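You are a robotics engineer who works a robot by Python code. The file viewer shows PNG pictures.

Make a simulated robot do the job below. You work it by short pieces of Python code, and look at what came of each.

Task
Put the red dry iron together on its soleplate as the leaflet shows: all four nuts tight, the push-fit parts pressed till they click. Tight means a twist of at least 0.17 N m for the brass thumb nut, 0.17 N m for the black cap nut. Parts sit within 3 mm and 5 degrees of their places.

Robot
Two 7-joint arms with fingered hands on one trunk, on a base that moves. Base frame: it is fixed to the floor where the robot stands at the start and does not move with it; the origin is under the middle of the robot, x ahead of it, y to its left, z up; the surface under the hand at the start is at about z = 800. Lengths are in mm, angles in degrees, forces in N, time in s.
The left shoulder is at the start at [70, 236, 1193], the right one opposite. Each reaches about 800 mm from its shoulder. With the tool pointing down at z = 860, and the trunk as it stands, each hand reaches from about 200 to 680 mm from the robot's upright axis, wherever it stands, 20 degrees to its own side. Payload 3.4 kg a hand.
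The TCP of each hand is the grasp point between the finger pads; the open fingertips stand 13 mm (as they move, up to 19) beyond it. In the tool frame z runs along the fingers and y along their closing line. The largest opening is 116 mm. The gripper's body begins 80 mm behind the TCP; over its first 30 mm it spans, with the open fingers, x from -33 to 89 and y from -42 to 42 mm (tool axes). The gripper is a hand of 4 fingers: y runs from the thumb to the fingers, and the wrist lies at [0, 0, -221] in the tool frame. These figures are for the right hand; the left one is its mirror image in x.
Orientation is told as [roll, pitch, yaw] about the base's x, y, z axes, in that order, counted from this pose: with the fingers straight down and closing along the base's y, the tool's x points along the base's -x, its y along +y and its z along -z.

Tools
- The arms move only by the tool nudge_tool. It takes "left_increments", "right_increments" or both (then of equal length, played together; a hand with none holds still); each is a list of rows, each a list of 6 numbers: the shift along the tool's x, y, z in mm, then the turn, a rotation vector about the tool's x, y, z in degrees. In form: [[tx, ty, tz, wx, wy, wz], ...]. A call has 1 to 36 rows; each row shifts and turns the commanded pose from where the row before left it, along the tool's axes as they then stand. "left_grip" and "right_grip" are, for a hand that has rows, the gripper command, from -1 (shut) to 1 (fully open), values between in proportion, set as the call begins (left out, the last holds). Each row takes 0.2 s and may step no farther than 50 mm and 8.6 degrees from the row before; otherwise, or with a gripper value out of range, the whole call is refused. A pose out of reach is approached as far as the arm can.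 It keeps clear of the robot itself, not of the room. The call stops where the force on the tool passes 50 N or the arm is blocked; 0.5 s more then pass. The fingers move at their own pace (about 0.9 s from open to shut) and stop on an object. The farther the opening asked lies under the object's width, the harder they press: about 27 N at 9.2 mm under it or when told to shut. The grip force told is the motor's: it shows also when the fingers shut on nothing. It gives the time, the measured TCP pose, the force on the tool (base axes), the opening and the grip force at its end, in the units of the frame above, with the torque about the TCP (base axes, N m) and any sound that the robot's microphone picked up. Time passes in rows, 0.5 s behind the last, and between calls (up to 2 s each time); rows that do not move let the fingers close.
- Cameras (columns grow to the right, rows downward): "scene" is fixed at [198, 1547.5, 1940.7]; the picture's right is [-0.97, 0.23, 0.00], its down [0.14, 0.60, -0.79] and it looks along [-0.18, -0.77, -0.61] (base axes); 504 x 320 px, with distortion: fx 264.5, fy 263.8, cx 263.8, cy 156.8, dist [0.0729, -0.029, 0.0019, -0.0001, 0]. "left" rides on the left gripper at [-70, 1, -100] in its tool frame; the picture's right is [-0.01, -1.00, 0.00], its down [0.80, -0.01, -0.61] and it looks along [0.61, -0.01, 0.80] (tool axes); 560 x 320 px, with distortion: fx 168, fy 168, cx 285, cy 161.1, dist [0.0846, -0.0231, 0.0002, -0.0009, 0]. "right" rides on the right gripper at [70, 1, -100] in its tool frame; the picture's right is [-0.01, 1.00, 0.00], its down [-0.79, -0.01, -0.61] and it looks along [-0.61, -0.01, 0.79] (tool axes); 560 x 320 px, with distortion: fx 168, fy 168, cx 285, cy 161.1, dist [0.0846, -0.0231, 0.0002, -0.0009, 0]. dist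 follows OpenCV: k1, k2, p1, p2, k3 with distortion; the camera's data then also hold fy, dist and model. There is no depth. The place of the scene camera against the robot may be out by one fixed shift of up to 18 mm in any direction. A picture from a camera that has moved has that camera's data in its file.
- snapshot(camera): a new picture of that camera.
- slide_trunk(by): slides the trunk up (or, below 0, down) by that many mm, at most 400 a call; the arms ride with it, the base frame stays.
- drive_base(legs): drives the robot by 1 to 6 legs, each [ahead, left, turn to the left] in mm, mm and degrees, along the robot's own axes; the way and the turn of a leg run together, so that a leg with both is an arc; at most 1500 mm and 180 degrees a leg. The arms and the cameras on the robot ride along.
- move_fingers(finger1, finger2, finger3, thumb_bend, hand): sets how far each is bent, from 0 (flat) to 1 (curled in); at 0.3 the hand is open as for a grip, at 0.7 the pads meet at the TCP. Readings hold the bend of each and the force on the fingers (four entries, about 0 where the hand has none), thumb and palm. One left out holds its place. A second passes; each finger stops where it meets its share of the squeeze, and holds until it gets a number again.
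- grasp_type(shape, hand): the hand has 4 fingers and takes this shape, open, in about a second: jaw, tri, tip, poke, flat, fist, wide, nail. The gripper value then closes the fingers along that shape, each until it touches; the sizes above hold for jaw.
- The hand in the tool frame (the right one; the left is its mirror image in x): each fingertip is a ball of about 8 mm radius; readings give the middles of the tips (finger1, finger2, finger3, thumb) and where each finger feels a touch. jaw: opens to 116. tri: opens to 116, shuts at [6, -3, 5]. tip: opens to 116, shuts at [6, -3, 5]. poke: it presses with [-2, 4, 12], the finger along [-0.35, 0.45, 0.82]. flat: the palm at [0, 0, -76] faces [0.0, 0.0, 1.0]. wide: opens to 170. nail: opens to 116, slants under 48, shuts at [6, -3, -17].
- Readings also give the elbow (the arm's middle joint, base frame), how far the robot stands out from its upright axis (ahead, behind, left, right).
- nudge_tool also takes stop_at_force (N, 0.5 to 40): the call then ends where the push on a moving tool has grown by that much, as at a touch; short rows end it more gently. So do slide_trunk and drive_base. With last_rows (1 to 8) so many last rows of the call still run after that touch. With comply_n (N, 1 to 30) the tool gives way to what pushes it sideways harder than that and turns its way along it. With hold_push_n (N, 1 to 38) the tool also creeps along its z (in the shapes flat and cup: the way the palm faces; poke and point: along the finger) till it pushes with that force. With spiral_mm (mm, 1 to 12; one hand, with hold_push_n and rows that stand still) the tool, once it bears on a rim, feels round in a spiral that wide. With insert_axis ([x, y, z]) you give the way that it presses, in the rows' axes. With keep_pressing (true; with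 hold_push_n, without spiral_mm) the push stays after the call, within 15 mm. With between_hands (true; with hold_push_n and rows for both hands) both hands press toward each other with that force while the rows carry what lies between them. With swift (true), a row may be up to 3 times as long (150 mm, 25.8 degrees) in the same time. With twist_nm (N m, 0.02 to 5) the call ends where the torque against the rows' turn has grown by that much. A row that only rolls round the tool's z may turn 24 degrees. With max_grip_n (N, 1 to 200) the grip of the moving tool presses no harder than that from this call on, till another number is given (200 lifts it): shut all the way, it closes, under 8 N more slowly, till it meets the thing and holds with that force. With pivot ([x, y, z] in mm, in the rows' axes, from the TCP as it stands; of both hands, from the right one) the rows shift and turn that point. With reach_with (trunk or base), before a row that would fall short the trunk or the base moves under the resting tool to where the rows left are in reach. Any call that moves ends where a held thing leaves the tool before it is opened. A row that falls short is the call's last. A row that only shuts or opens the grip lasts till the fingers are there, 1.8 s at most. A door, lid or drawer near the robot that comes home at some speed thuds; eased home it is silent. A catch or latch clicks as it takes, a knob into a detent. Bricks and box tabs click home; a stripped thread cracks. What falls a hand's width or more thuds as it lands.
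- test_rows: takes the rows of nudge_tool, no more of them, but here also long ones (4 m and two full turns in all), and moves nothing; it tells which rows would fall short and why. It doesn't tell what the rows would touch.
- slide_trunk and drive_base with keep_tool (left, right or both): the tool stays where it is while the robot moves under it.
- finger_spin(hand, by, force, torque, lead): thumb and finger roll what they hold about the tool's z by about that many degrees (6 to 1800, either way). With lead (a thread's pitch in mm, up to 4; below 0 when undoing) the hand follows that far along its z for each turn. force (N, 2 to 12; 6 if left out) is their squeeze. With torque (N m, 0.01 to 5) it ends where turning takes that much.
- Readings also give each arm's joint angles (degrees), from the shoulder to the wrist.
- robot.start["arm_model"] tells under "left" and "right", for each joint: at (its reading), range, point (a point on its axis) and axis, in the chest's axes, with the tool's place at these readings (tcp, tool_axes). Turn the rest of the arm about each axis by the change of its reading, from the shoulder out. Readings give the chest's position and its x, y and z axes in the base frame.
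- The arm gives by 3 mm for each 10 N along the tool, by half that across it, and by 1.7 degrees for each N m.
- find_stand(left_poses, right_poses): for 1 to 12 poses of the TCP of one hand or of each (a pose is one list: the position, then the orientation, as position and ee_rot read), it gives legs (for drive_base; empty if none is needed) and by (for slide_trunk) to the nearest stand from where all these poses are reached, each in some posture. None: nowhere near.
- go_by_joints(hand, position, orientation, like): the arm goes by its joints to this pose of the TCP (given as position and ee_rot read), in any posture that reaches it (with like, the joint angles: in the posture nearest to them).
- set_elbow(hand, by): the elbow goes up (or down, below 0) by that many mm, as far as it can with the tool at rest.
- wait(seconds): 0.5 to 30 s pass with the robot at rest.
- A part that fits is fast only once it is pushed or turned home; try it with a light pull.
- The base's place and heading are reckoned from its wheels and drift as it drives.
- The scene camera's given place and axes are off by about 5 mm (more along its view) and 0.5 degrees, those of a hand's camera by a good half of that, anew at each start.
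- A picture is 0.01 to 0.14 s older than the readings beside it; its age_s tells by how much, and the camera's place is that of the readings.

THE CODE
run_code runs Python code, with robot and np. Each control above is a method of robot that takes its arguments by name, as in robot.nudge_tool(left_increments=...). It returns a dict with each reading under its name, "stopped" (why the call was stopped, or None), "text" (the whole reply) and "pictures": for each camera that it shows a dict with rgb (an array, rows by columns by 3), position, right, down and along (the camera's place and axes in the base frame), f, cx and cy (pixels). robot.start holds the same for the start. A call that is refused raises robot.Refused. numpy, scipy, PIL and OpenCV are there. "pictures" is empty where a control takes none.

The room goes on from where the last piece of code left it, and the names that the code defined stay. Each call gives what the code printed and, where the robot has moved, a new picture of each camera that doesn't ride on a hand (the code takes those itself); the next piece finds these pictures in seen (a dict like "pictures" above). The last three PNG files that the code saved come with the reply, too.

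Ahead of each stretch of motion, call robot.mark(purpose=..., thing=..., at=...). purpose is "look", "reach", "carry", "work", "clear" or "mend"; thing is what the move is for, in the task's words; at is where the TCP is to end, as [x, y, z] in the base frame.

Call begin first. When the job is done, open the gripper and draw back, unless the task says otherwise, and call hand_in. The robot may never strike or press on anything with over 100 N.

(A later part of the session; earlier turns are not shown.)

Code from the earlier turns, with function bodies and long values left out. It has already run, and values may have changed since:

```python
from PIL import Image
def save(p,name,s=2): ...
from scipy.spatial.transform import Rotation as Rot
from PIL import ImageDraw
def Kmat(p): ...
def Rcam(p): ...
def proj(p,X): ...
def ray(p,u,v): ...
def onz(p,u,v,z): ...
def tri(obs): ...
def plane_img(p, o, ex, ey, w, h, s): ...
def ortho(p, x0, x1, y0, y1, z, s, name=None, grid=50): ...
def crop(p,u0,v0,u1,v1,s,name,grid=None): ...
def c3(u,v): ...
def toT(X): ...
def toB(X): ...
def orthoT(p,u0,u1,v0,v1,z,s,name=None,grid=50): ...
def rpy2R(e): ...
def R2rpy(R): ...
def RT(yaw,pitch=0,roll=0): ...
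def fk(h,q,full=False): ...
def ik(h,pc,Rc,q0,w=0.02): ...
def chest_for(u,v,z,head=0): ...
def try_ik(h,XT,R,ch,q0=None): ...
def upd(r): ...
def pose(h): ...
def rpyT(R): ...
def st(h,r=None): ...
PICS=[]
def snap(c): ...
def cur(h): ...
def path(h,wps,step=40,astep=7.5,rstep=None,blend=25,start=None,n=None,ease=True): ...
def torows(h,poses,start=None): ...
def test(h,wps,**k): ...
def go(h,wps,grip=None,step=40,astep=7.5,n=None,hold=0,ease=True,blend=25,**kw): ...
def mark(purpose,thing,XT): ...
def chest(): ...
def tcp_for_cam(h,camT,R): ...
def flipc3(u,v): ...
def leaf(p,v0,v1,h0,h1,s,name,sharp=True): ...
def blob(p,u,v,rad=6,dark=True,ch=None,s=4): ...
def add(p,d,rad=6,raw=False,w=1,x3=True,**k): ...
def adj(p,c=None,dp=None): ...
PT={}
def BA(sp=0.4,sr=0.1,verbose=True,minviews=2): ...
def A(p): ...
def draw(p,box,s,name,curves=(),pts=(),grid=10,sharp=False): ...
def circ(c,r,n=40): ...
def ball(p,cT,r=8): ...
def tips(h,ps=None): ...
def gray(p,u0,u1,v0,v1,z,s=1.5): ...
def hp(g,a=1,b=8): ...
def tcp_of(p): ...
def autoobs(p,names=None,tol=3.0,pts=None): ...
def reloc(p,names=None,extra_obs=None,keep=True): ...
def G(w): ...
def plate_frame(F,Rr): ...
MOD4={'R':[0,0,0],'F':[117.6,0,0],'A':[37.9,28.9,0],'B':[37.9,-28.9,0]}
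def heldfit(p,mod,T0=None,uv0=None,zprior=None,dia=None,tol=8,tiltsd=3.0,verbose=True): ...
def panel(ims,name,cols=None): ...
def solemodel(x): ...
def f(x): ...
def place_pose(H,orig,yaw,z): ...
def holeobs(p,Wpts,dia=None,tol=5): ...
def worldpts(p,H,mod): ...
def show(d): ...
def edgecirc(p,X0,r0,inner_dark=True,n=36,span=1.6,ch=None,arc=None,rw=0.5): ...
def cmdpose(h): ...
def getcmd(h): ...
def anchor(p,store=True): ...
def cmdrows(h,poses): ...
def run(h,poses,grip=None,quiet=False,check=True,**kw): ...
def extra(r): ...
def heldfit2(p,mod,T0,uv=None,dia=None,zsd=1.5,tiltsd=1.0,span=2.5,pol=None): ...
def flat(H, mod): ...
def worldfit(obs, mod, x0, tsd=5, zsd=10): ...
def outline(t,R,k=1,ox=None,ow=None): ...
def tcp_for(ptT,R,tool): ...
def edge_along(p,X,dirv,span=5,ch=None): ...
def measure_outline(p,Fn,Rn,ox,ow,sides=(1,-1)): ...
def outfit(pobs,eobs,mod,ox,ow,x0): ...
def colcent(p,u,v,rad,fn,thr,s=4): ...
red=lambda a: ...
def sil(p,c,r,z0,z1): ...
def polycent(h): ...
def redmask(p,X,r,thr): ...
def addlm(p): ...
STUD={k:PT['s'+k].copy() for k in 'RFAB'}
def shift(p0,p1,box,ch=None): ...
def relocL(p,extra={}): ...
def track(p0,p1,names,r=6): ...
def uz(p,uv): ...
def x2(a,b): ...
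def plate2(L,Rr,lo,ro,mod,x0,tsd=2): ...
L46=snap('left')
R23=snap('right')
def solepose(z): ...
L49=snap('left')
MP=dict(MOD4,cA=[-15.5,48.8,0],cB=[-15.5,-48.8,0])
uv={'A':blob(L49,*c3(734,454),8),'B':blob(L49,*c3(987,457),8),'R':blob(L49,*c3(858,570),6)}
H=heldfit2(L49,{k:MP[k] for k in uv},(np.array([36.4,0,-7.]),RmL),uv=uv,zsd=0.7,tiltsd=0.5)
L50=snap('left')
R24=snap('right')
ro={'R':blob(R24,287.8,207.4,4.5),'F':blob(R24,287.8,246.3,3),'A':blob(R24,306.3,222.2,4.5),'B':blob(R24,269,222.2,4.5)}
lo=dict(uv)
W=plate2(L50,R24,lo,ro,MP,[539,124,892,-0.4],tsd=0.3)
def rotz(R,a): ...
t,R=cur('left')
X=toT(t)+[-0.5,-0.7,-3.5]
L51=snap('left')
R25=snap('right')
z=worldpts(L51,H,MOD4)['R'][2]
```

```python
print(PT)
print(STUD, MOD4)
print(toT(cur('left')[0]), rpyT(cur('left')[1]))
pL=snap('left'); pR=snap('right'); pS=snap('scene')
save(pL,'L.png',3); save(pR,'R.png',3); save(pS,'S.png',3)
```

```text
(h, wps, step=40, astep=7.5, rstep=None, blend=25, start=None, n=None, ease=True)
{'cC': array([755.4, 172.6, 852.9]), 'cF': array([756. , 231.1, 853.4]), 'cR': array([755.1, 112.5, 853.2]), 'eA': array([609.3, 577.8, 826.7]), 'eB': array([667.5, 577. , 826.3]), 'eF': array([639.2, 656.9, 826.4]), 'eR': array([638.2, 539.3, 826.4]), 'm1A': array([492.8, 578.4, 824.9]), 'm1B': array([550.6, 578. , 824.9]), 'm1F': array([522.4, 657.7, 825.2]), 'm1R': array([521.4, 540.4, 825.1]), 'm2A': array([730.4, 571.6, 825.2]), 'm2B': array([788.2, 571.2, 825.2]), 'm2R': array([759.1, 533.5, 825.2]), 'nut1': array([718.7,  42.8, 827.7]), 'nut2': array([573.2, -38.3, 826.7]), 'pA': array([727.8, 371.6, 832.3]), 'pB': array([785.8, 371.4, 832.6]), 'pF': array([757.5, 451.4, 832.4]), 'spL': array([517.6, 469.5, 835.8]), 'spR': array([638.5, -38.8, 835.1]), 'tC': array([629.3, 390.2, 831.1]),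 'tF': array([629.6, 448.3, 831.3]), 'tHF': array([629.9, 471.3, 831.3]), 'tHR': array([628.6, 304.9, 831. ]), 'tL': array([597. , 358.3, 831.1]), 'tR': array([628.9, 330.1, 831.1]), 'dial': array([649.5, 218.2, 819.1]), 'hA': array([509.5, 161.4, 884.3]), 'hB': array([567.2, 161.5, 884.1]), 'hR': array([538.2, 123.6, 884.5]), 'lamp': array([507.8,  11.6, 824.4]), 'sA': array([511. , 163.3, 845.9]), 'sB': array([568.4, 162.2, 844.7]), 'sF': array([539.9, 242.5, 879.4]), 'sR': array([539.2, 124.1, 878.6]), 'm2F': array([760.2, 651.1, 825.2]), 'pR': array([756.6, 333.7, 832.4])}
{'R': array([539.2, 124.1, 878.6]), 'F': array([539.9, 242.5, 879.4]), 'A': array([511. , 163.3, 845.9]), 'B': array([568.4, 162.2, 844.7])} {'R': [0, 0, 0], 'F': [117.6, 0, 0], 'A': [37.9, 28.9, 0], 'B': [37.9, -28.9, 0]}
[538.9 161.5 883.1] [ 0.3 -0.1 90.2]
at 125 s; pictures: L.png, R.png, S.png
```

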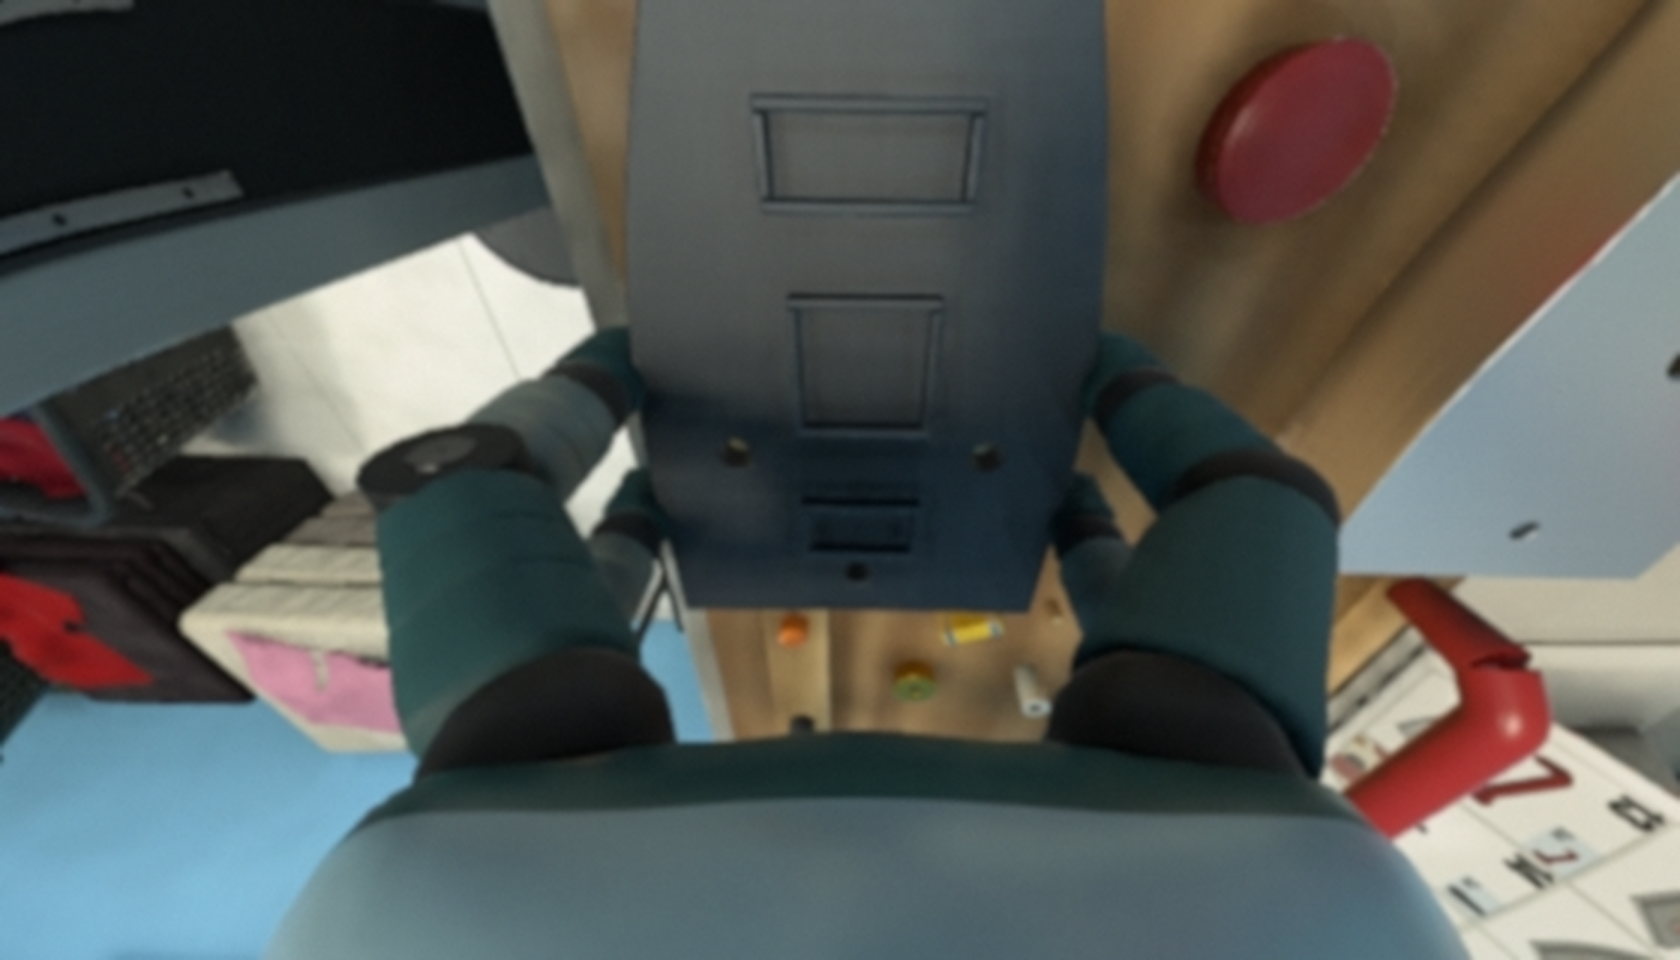

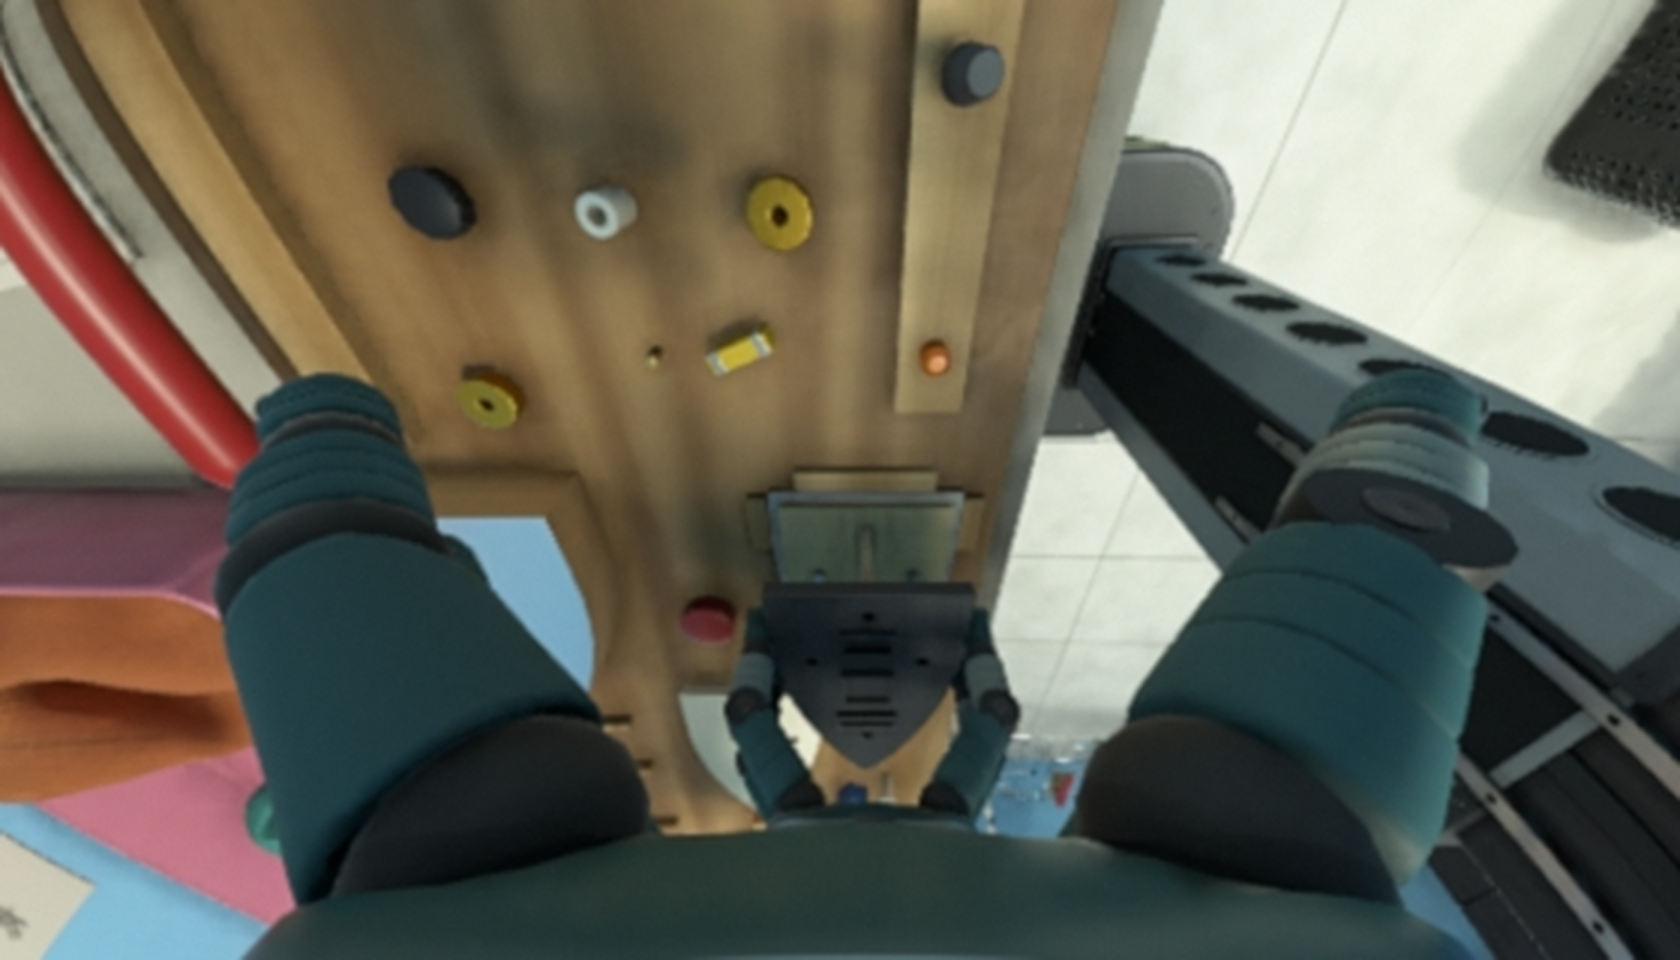

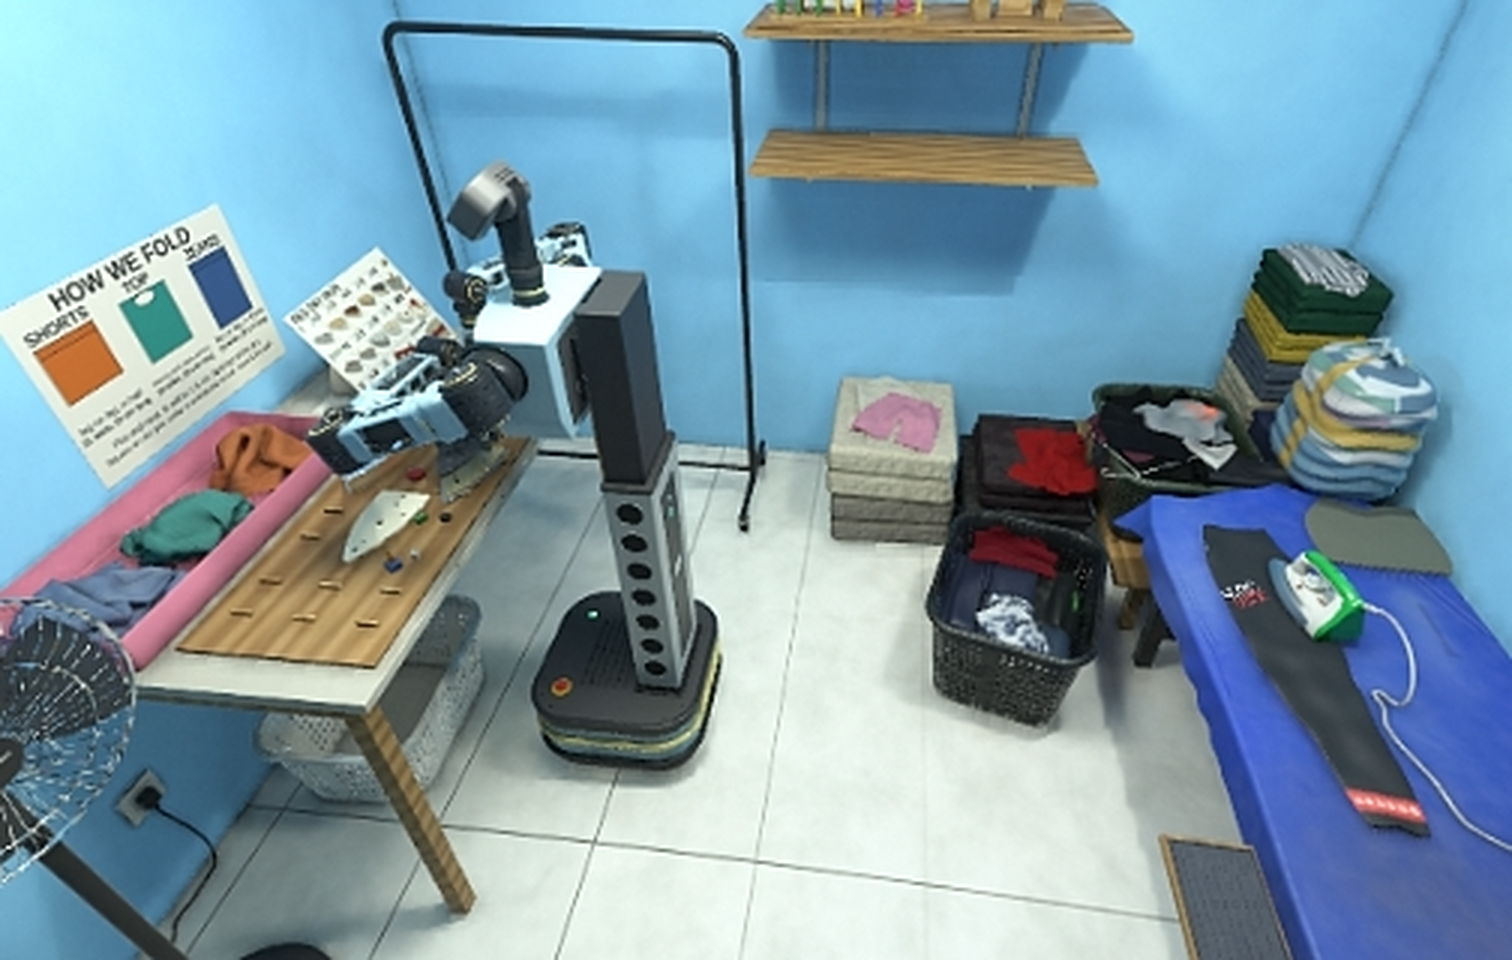

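```python
t,R=cur('left'); X=toT(t)
mark('carry','pressure plate',[539.2,161.1,834.5])
ps=[(toB(X+np.array([0.25,-0.4,0])*min(1,(k+1)/2)+[0,0,-1.5*(k+1)]),R) for k in range(9)]
r=run('left',ps,stop_at_force=4.5)
pL=snap('left'); pR=snap('right')
crop(pL,180,60,400,220,6,'L.png',20); crop(pR,230,150,350,270,8,'R.png',20)
```

```text
left t 127.2 T [538.7 158.9 873.3] rpyT [ 0.4 -0.6 89.8] F [ 0.7  1.8 -5.3] Tq [0.03, -0.02, -0.05] w 93.8 ff 19.6 [19.8, 19.6, 19.4, 0.1, 20.7, 0.1] q [68.0, 9.0, -91.0, 109.0, -112.0, 93.0, 100.0] stopped stopped in row 9 (left hand): the force on the tool changed by as much as was asked; the commanded pose now lies on the row's line, as far along as the tool got
at 127 s; pictures: scene, L.png, R.png
```

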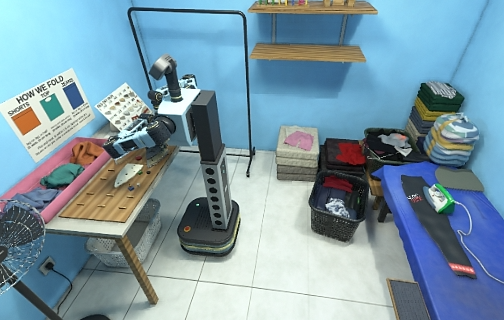

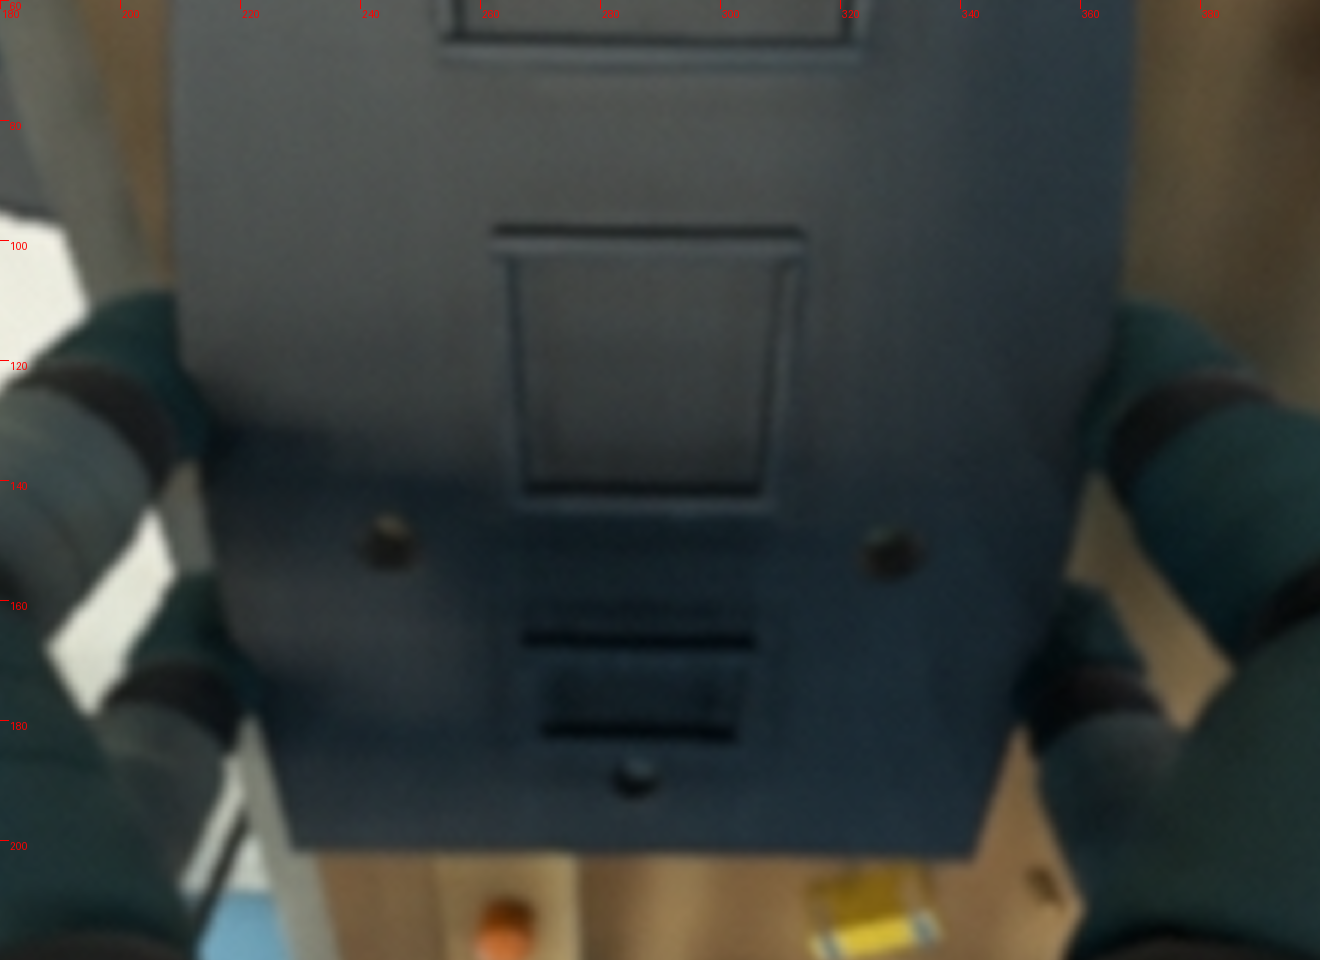

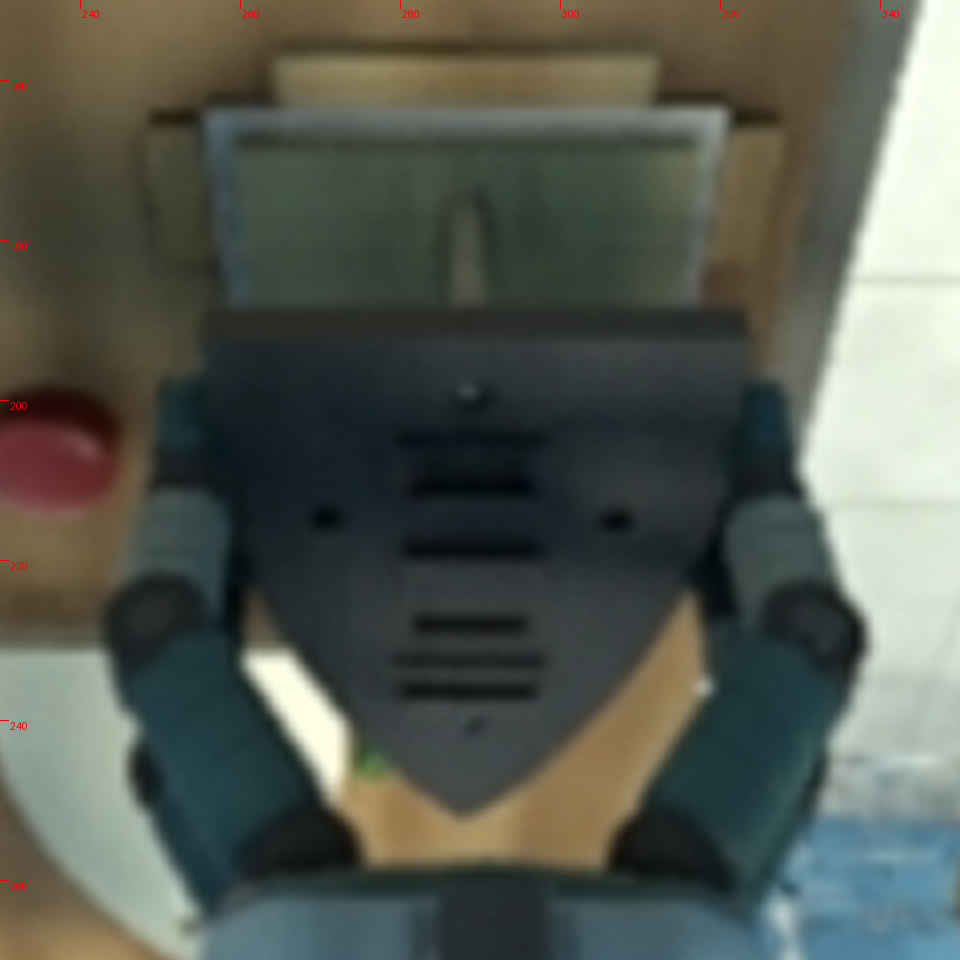

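```python
relocL(pL); anchor(pL,store=False)
print({k:np.round(v,1).tolist() for k,v in worldpts(pL,H,MOD4).items()})
t,R=cur('left'); X=toT(t)
ps=[(toB(X+[0,0,-2.5*(k+1)]),R) for k in range(8)]
r=run('left',ps,stop_at_force=8)
pL=snap('left'); pR=snap('right')
crop(pL,180,60,400,220,6,'L.png',20); crop(pR,230,150,350,270,8,'R.png',20)
```

```text
reloc 82 [-1.5 -0.2 -0.1] [0.01, 0.04, -0.04] {'cR': 0.0, 'dial': 0.0, 'lamp': 0.2}
anchor left [538.7 160.4 873.6] [0.3, -0.58, 89.91] | vs plan None | vs reading [0.  1.4 0.3] | cmd-act [-0.4 -0.8 -1. ] [-0.49, -0.16, -0.13]
{'R': [538.4, 123.9, 880.2], 'F': [539.6, 241.5, 880.9], 'A': [509.9, 162.1, 880.6], 'B': [567.6, 161.5, 880.2]}
left t 128.4 T [539.3 159.7 872.1] rpyT [ 0.4 -0.7 89.9] F [ 0.4  0.3 -2.6] Tq [0.07, -0.04, -0.07] w 93.4 ff 20.5 [19.5, 19.6, 18.9, 0.1, 20.8, 0.1] q [68.0, 9.0, -91.0, 109.0, -112.0, 93.0, 100.0] stopped stopped in row 3 (left hand): the force on the tool changed by as much as was asked; the commanded pose now lies on the row's line, as far along as the tool got
at 128 s; pictures: scene, L.png, R.png
```

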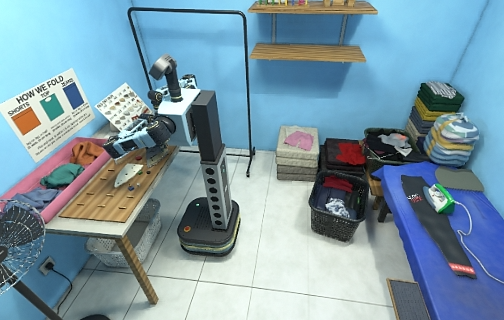

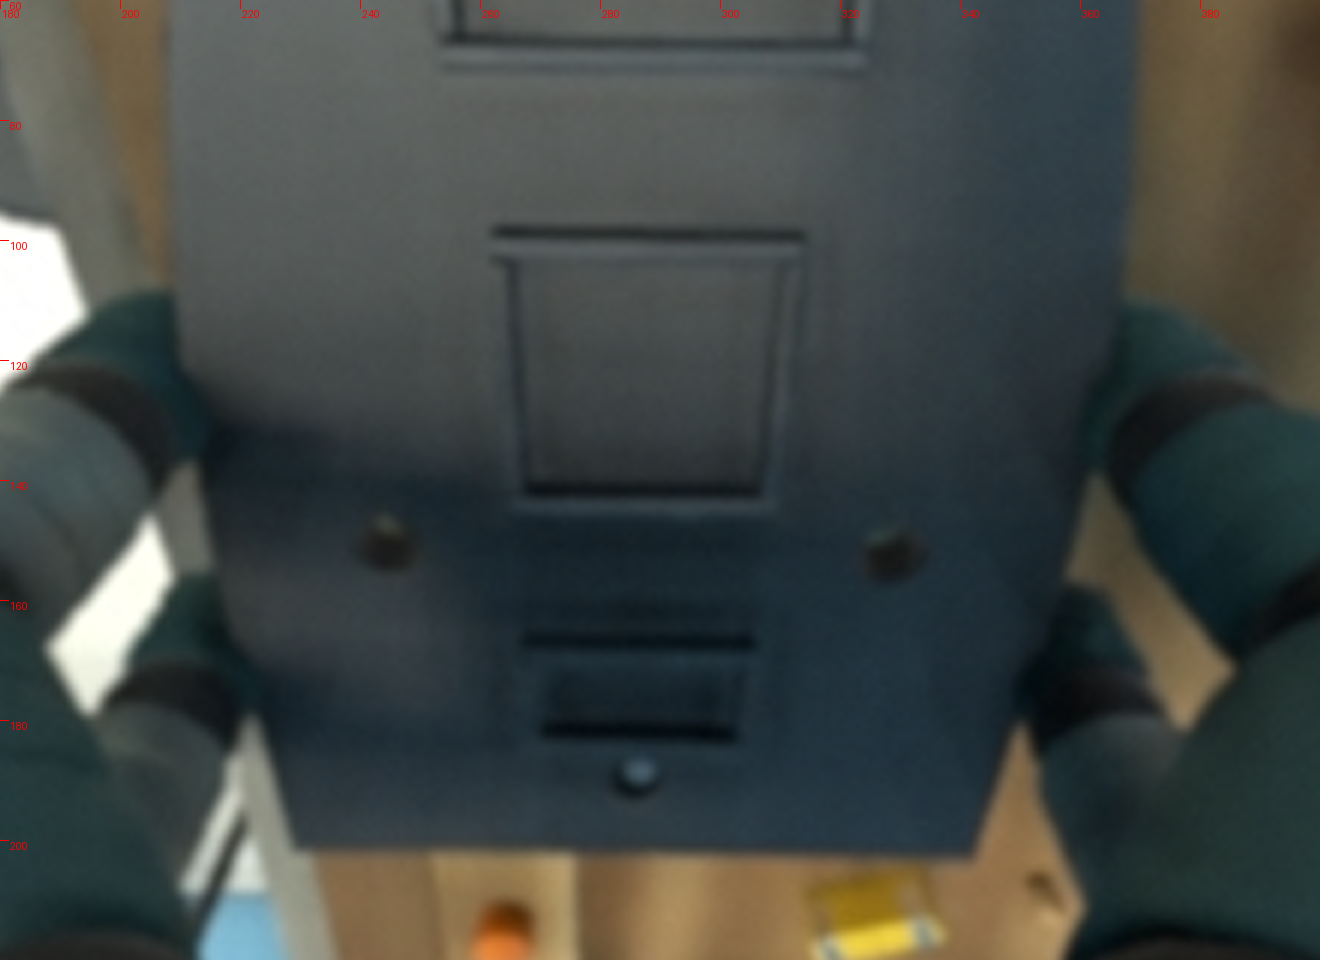

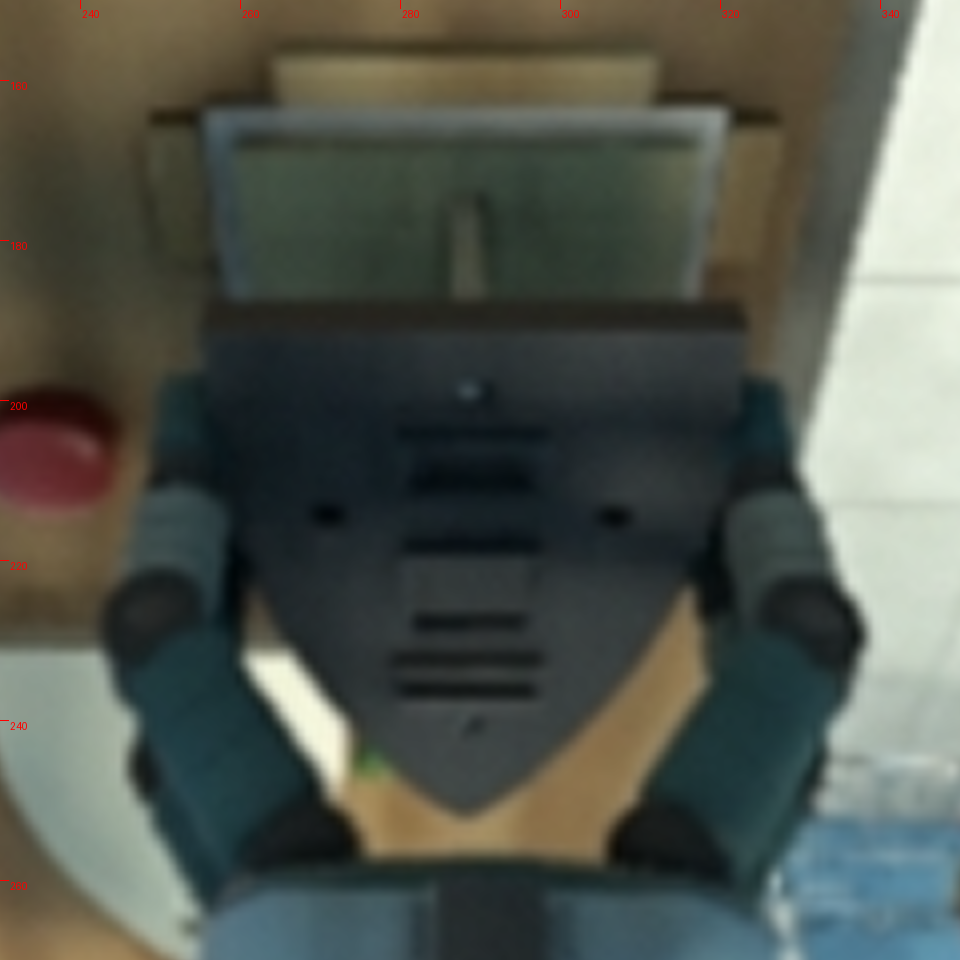

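```python
relocL(pL); anchor(pL,store=False)
H2=heldfit2(pL,{k:MOD4[k] for k in 'RAB'},H)
print({k:np.round(v,1).tolist() for k,v in worldpts(pL,H2,MOD4).items()})
relocL(pR)
W=worldpts(pL,H2,MOD4)
a=draw(A(pR),(278,232,300,250),30,None,[circ(W['F'],3.55)],[STUD['F']])
b=draw(A(pR),(278,190,300,208),30,None,[circ(W['R'],3.55)],[STUD['R']])
c=crop(pR,278,232,300,250,30,None); d=crop(pR,278,190,300,208,30,None)
im=Image.new('RGB',(1320,1080))
for k,x in enumerate([a,b,c,d]):
    x=Image.fromarray(np.clip(np.array(x).astype(float)*2,0,255).astype(np.uint8)); im.paste(x,((k%2)*660,(k//2)*540))
im.save('R.png')
```

```text
reloc 84 [-0.3 -0.7 -0.1] [-0.04, -0.0, -0.02] {'cR': 0.1, 'dial': 0.1, 'lamp': 0.1}
anchor left [538.7 160.5 872.9] [0.33, -0.68, 89.93] | vs plan None | vs reading [-0.5  0.8  0.8] | cmd-act [-0.5 -0.9 -0.8] [-0.61, -0.18, -0.14]
held: d [0.63, 0.7, 1.66, -2.49, -3.33, 1.96] res [0.2, 0.1, -0.1, -0.1, -0.1, 0.0] {'R': [37.0, 1.0, -5.3], 'A': [-2.0, 28.2, -8.6], 'B': [0.5, -29.5, -6.0]}
{'R': [537.7, 123.4, 877.7], 'F': [543.1, 240.6, 885.4], 'A': [510.6, 162.4, 881.7], 'B': [568.3, 159.9, 878.7]}
reloc 85 [-0.2 -0.4 -0.5] [0.01, 0.06, -0.02] {'spR': 0.0, 'nut2': 0.1, 'nut1': 0.4, 'dial': 0.4}
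at 128 s; pictures: scene, R.png
```

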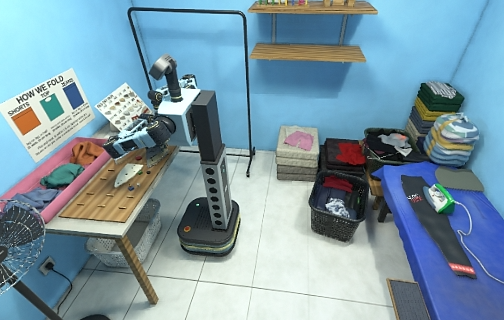

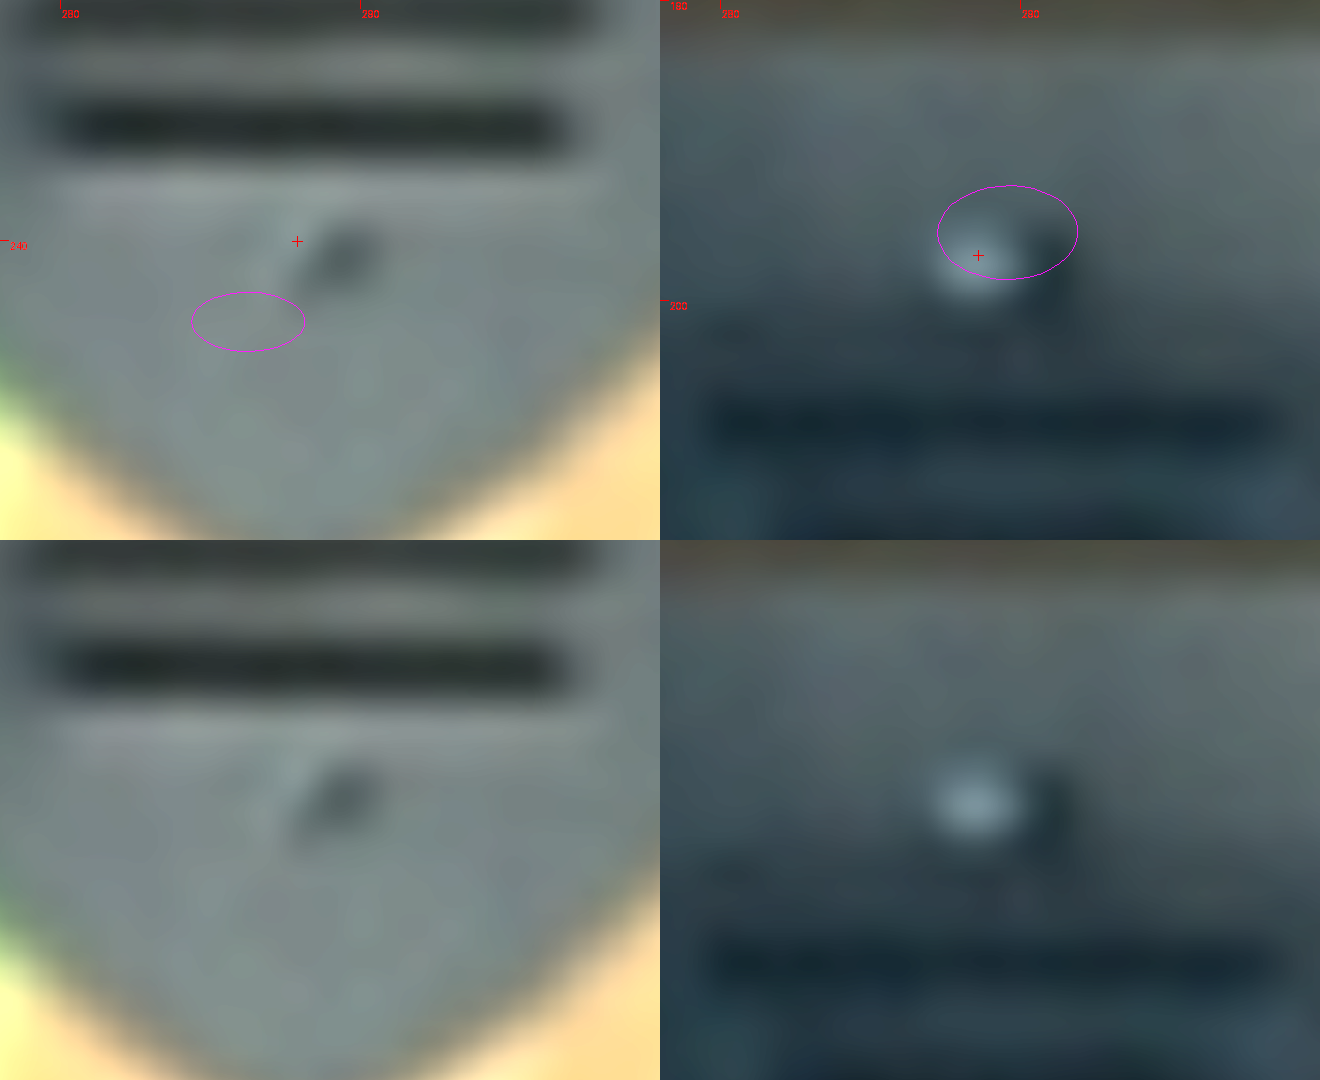

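```python
t,R=cur('left'); X=toT(t)
R2=RT(90.0,-0.2,0.3)
ps=[(toB(X+[0.9,0.4,0.3]),R),(toB(X+[1.0,0.5,-0.7]),R)]+[(toB(X+[1.0,0.5,-0.7-2.0*(k+1)]),R) for k in range(7)]
r=run('left',ps,stop_at_force=8)
pL=snap('left'); pR=snap('right')
crop(pL,180,60,400,220,6,'L.png',20); crop(pR,230,150,350,270,8,'R.png',20)
```

```text
left t 129.9 T [540.3 160.7 872.8] rpyT [ 0.3 -0.6 90. ] F [-1.3  0.4 -3.2] Tq [0.1, 0.01, 0.06] w 93.4 ff 20.3 [20.2, 20.0, 19.1, 0.1, 20.2, 0.0] q [68.0, 9.0, -91.0, 109.0, -112.0, 93.0, 100.0] stopped stopped in row 5 (left hand): the force on the tool changed by as much as was asked; the commanded pose now lies on the row's line, as far along as the tool got
at 130 s; pictures: scene, L.png, R.png
```

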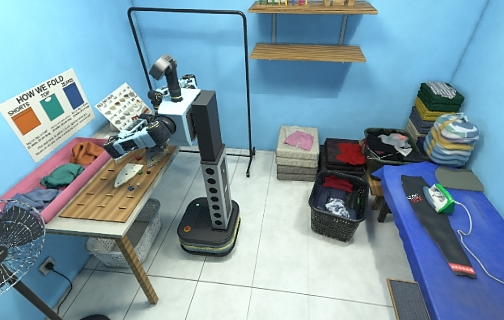

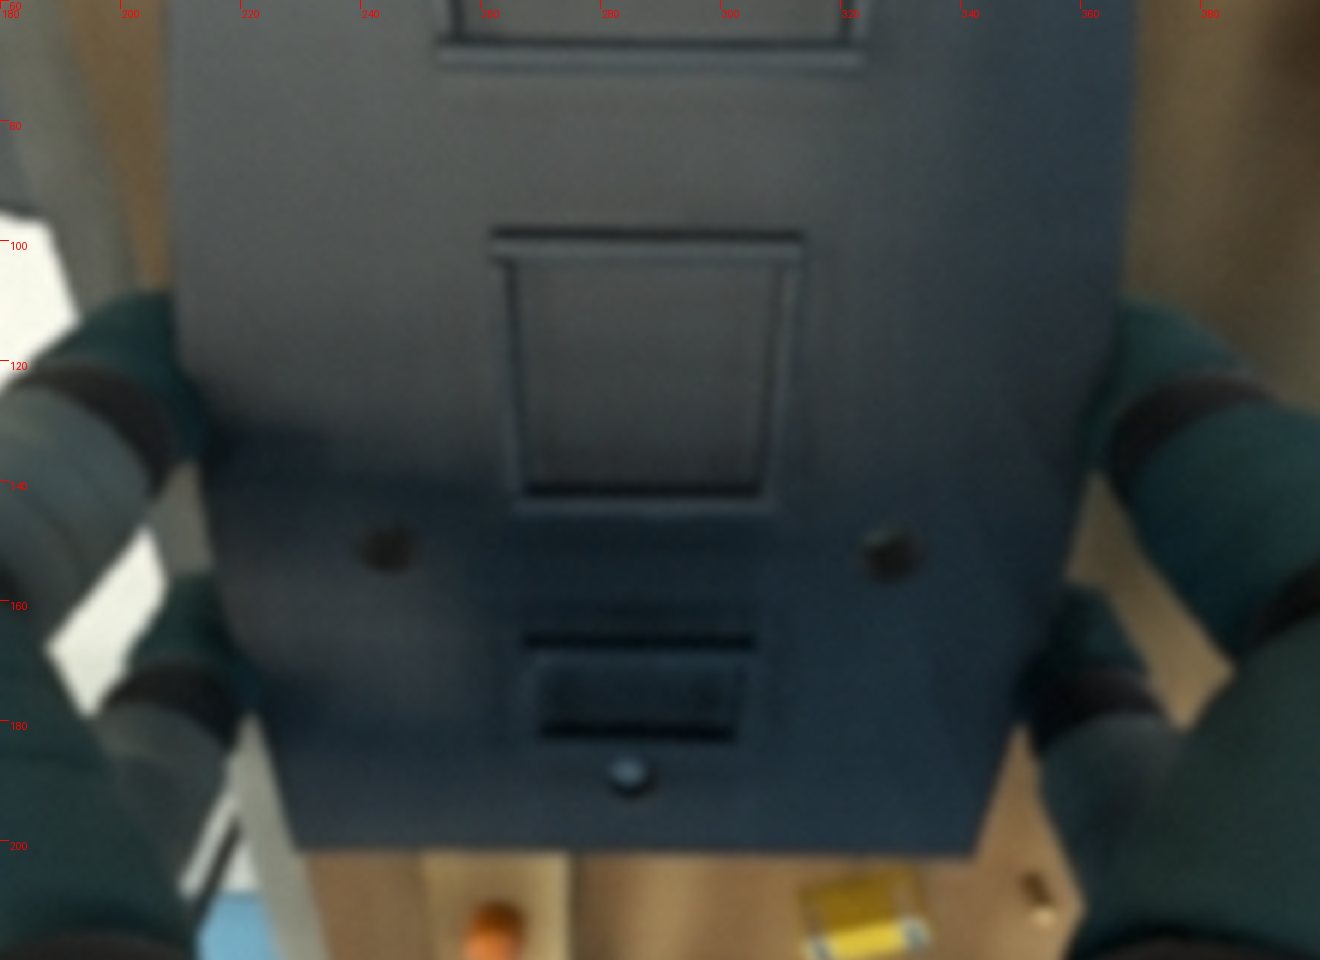

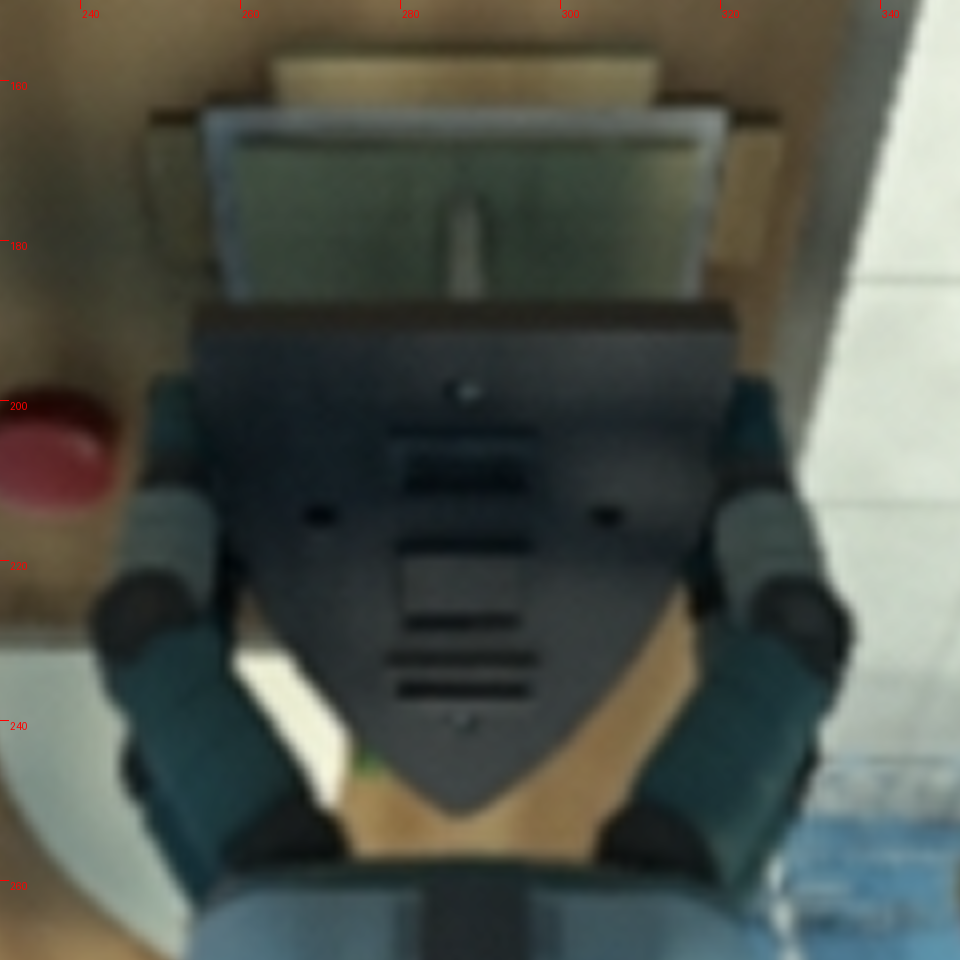

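```python
L=[]
for p in PICS:
    if p.get('cam') in('left','right'):
        for s in 'RF':
            X=toB(STUD[s]); d=np.linalg.norm(np.array(p['position'])-X); uv=proj(A(p),X)
            if not np.isnan(uv).any() and 20<uv[0]<540 and 10<uv[1]<260:
                dv=(X-np.array(p['position']))/d
                L.append((round(d),p['id'],p['cam'],s,np.round(uv).tolist(),round(float(dv[2]),2)))
L.sort(); print(L[:30])
ims=[]
for d,i,c,s,uv,_ in L[:24]:
    im=crop(PICS[i],uv[0]-12,uv[1]-22,uv[0]+12,uv[1]+10,10,None); ImageDraw.Draw(im).text((2,2),f'{i}{c}{s} {d}',fill=(255,0,0)); ims.append(im)
W_=Image.new('RGB',(240*8,320*3))
for k,im in enumerate(ims): W_.paste(im,((k%8)*240,(k//8)*320))
W_.save('P.png')
```

```text
[(98, 19, 'left', 'F', [289.0, 77.0], -0.97), (99, 21, 'left', 'F', [285.0, 80.0], -0.97), (99, 23, 'left', 'F', [288.0, 79.0], -0.97), (105, 15, 'left', 'F', [282.0, 70.0], -0.98), (106, 17, 'left', 'F', [282.0, 75.0], -0.97), (121, 58, 'left', 'R', [286.0, 233.0], -0.47), (124, 59, 'left', 'F', [279.0, 75.0], -0.97), (128, 70, 'left', 'F', [277.0, 67.0], -0.98), (140, 56, 'left', 'R', [285.0, 191.0], -0.65), (141, 68, 'left', 'R', [284.0, 189.0], -0.66), (142, 84, 'left', 'R', [286.0, 189.0], -0.67), (143, 82, 'left', 'R', [286.0, 188.0], -0.67), (143, 86, 'left', 'R', [284.0, 189.0], -0.67), (144, 66, 'left', 'R', [286.0, 183.0], -0.69), (146, 54, 'left', 'R', [285.0, 181.0], -0.69), (147, 52, 'left', 'R', [287.0, 180.0], -0.7), (149, 64, 'left', 'R', [283.0, 178.0], -0.71), (150, 77, 'left', 'R', [286.0, 181.0], -0.7), (150, 79, 'left', 'R', [285.0, 181.0], -0.7), (153, 75, 'left', 'R', [284.0, 179.0], -0.71), (172, 19, 'left', 'R', [286.0, 212.0], -0.56), (173, 21, 'left', 'R', [284.0, 213.0], -0.56), (173, 23, 'left', 'R', [286.0, 213.0], -0.56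), (175, 15, 'left', 'R', [282.0, 203.0], -0.59), (176, 17, 'left', 'R', [283.0, 206.0], -0.59), (190, 59, 'left', 'R', [280.0, 195.0], -0.64), (190, 70, 'left', 'R', [281.0, 190.0], -0.66), (264, 5, 'right', 'R', [289.0, 199.0], -0.64), (266, 12, 'right', 'R', [288.0, 199.0], -0.64), (266, 14, 'right', 'R', [288.0, 199.0], -0.64)]
at 130 s; pictures: P.png
```

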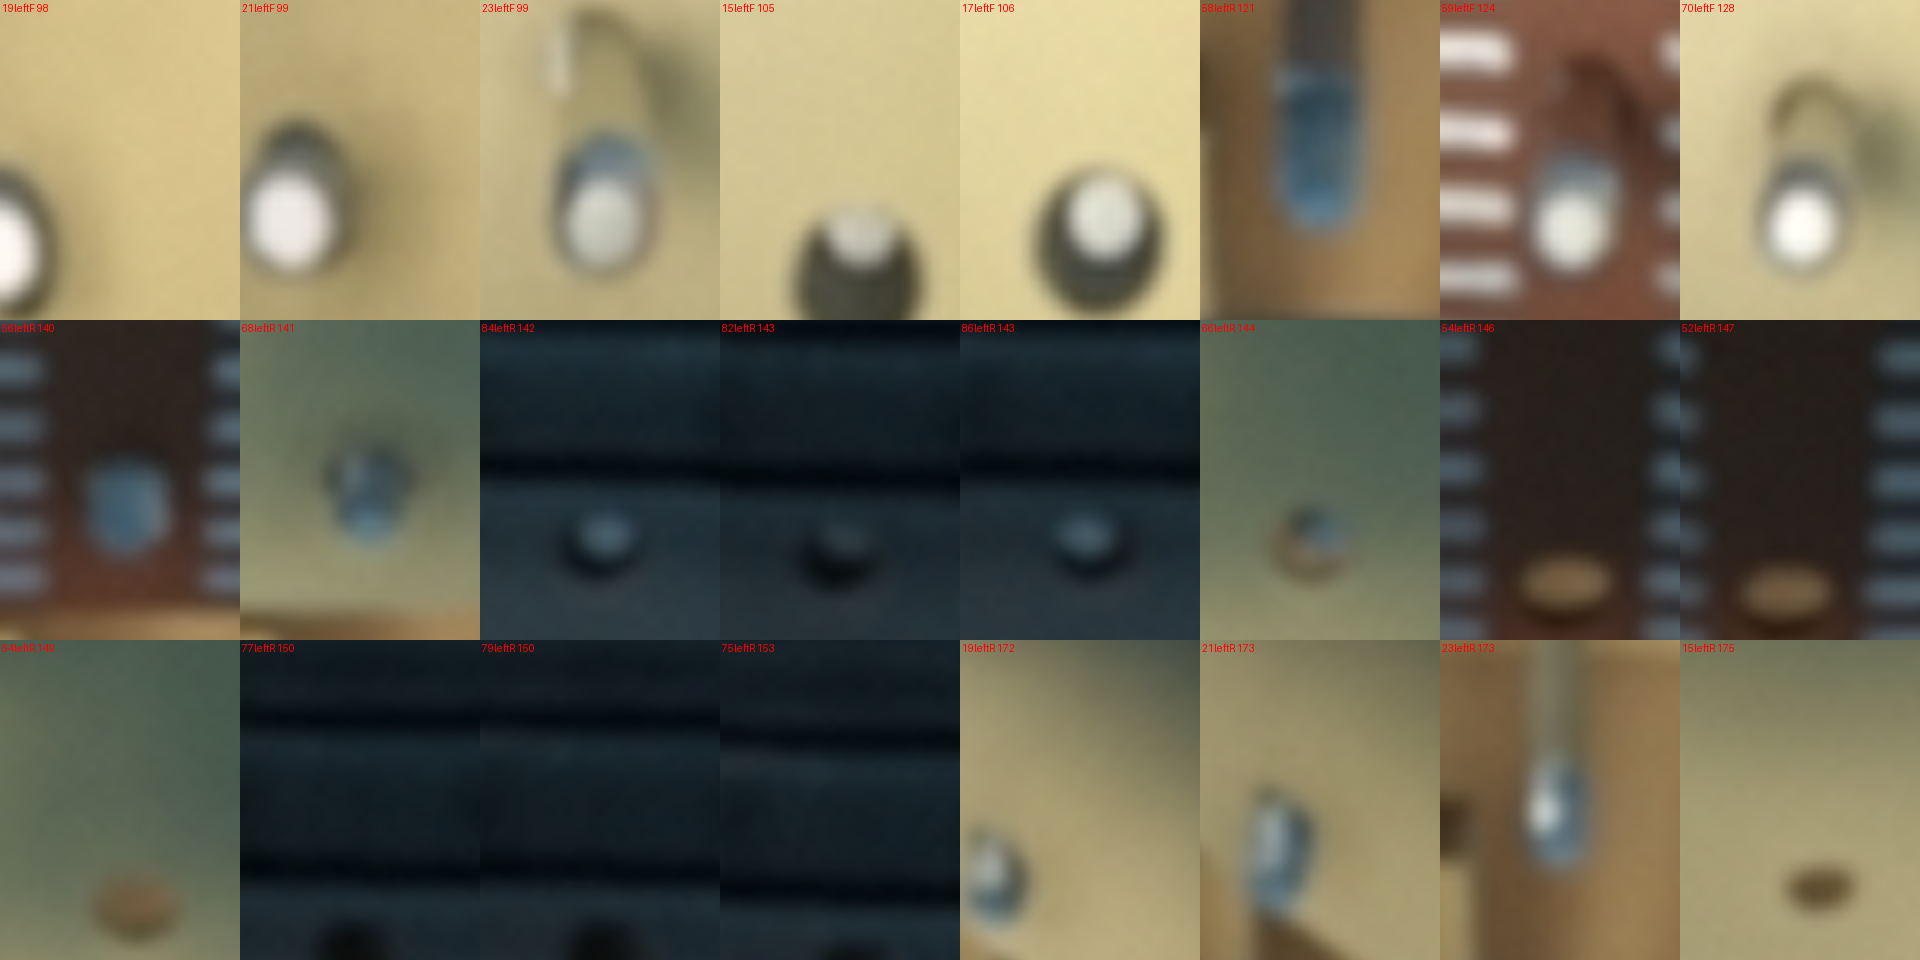

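```python
im=Image.new('RGB',(1500,900))
for j,(iL,iR) in enumerate([(84,85),(86,87)]):
    xs=[crop(PICS[iR],278,233,298,251,25,None,5),crop(PICS[iR],278,190,298,208,25,None,5),crop(PICS[iL],276,180,296,198,25,None,5)]
    for k,x in enumerate(xs):
        a=np.array(x).astype(float); m=np.median(a); a=np.clip((a-m)*3+128,0,255)
        im.paste(Image.fromarray(a.astype(np.uint8)),(k*500,j*450))
im.save('P.png')
```

```text
at 130 s; pictures: P.png
```

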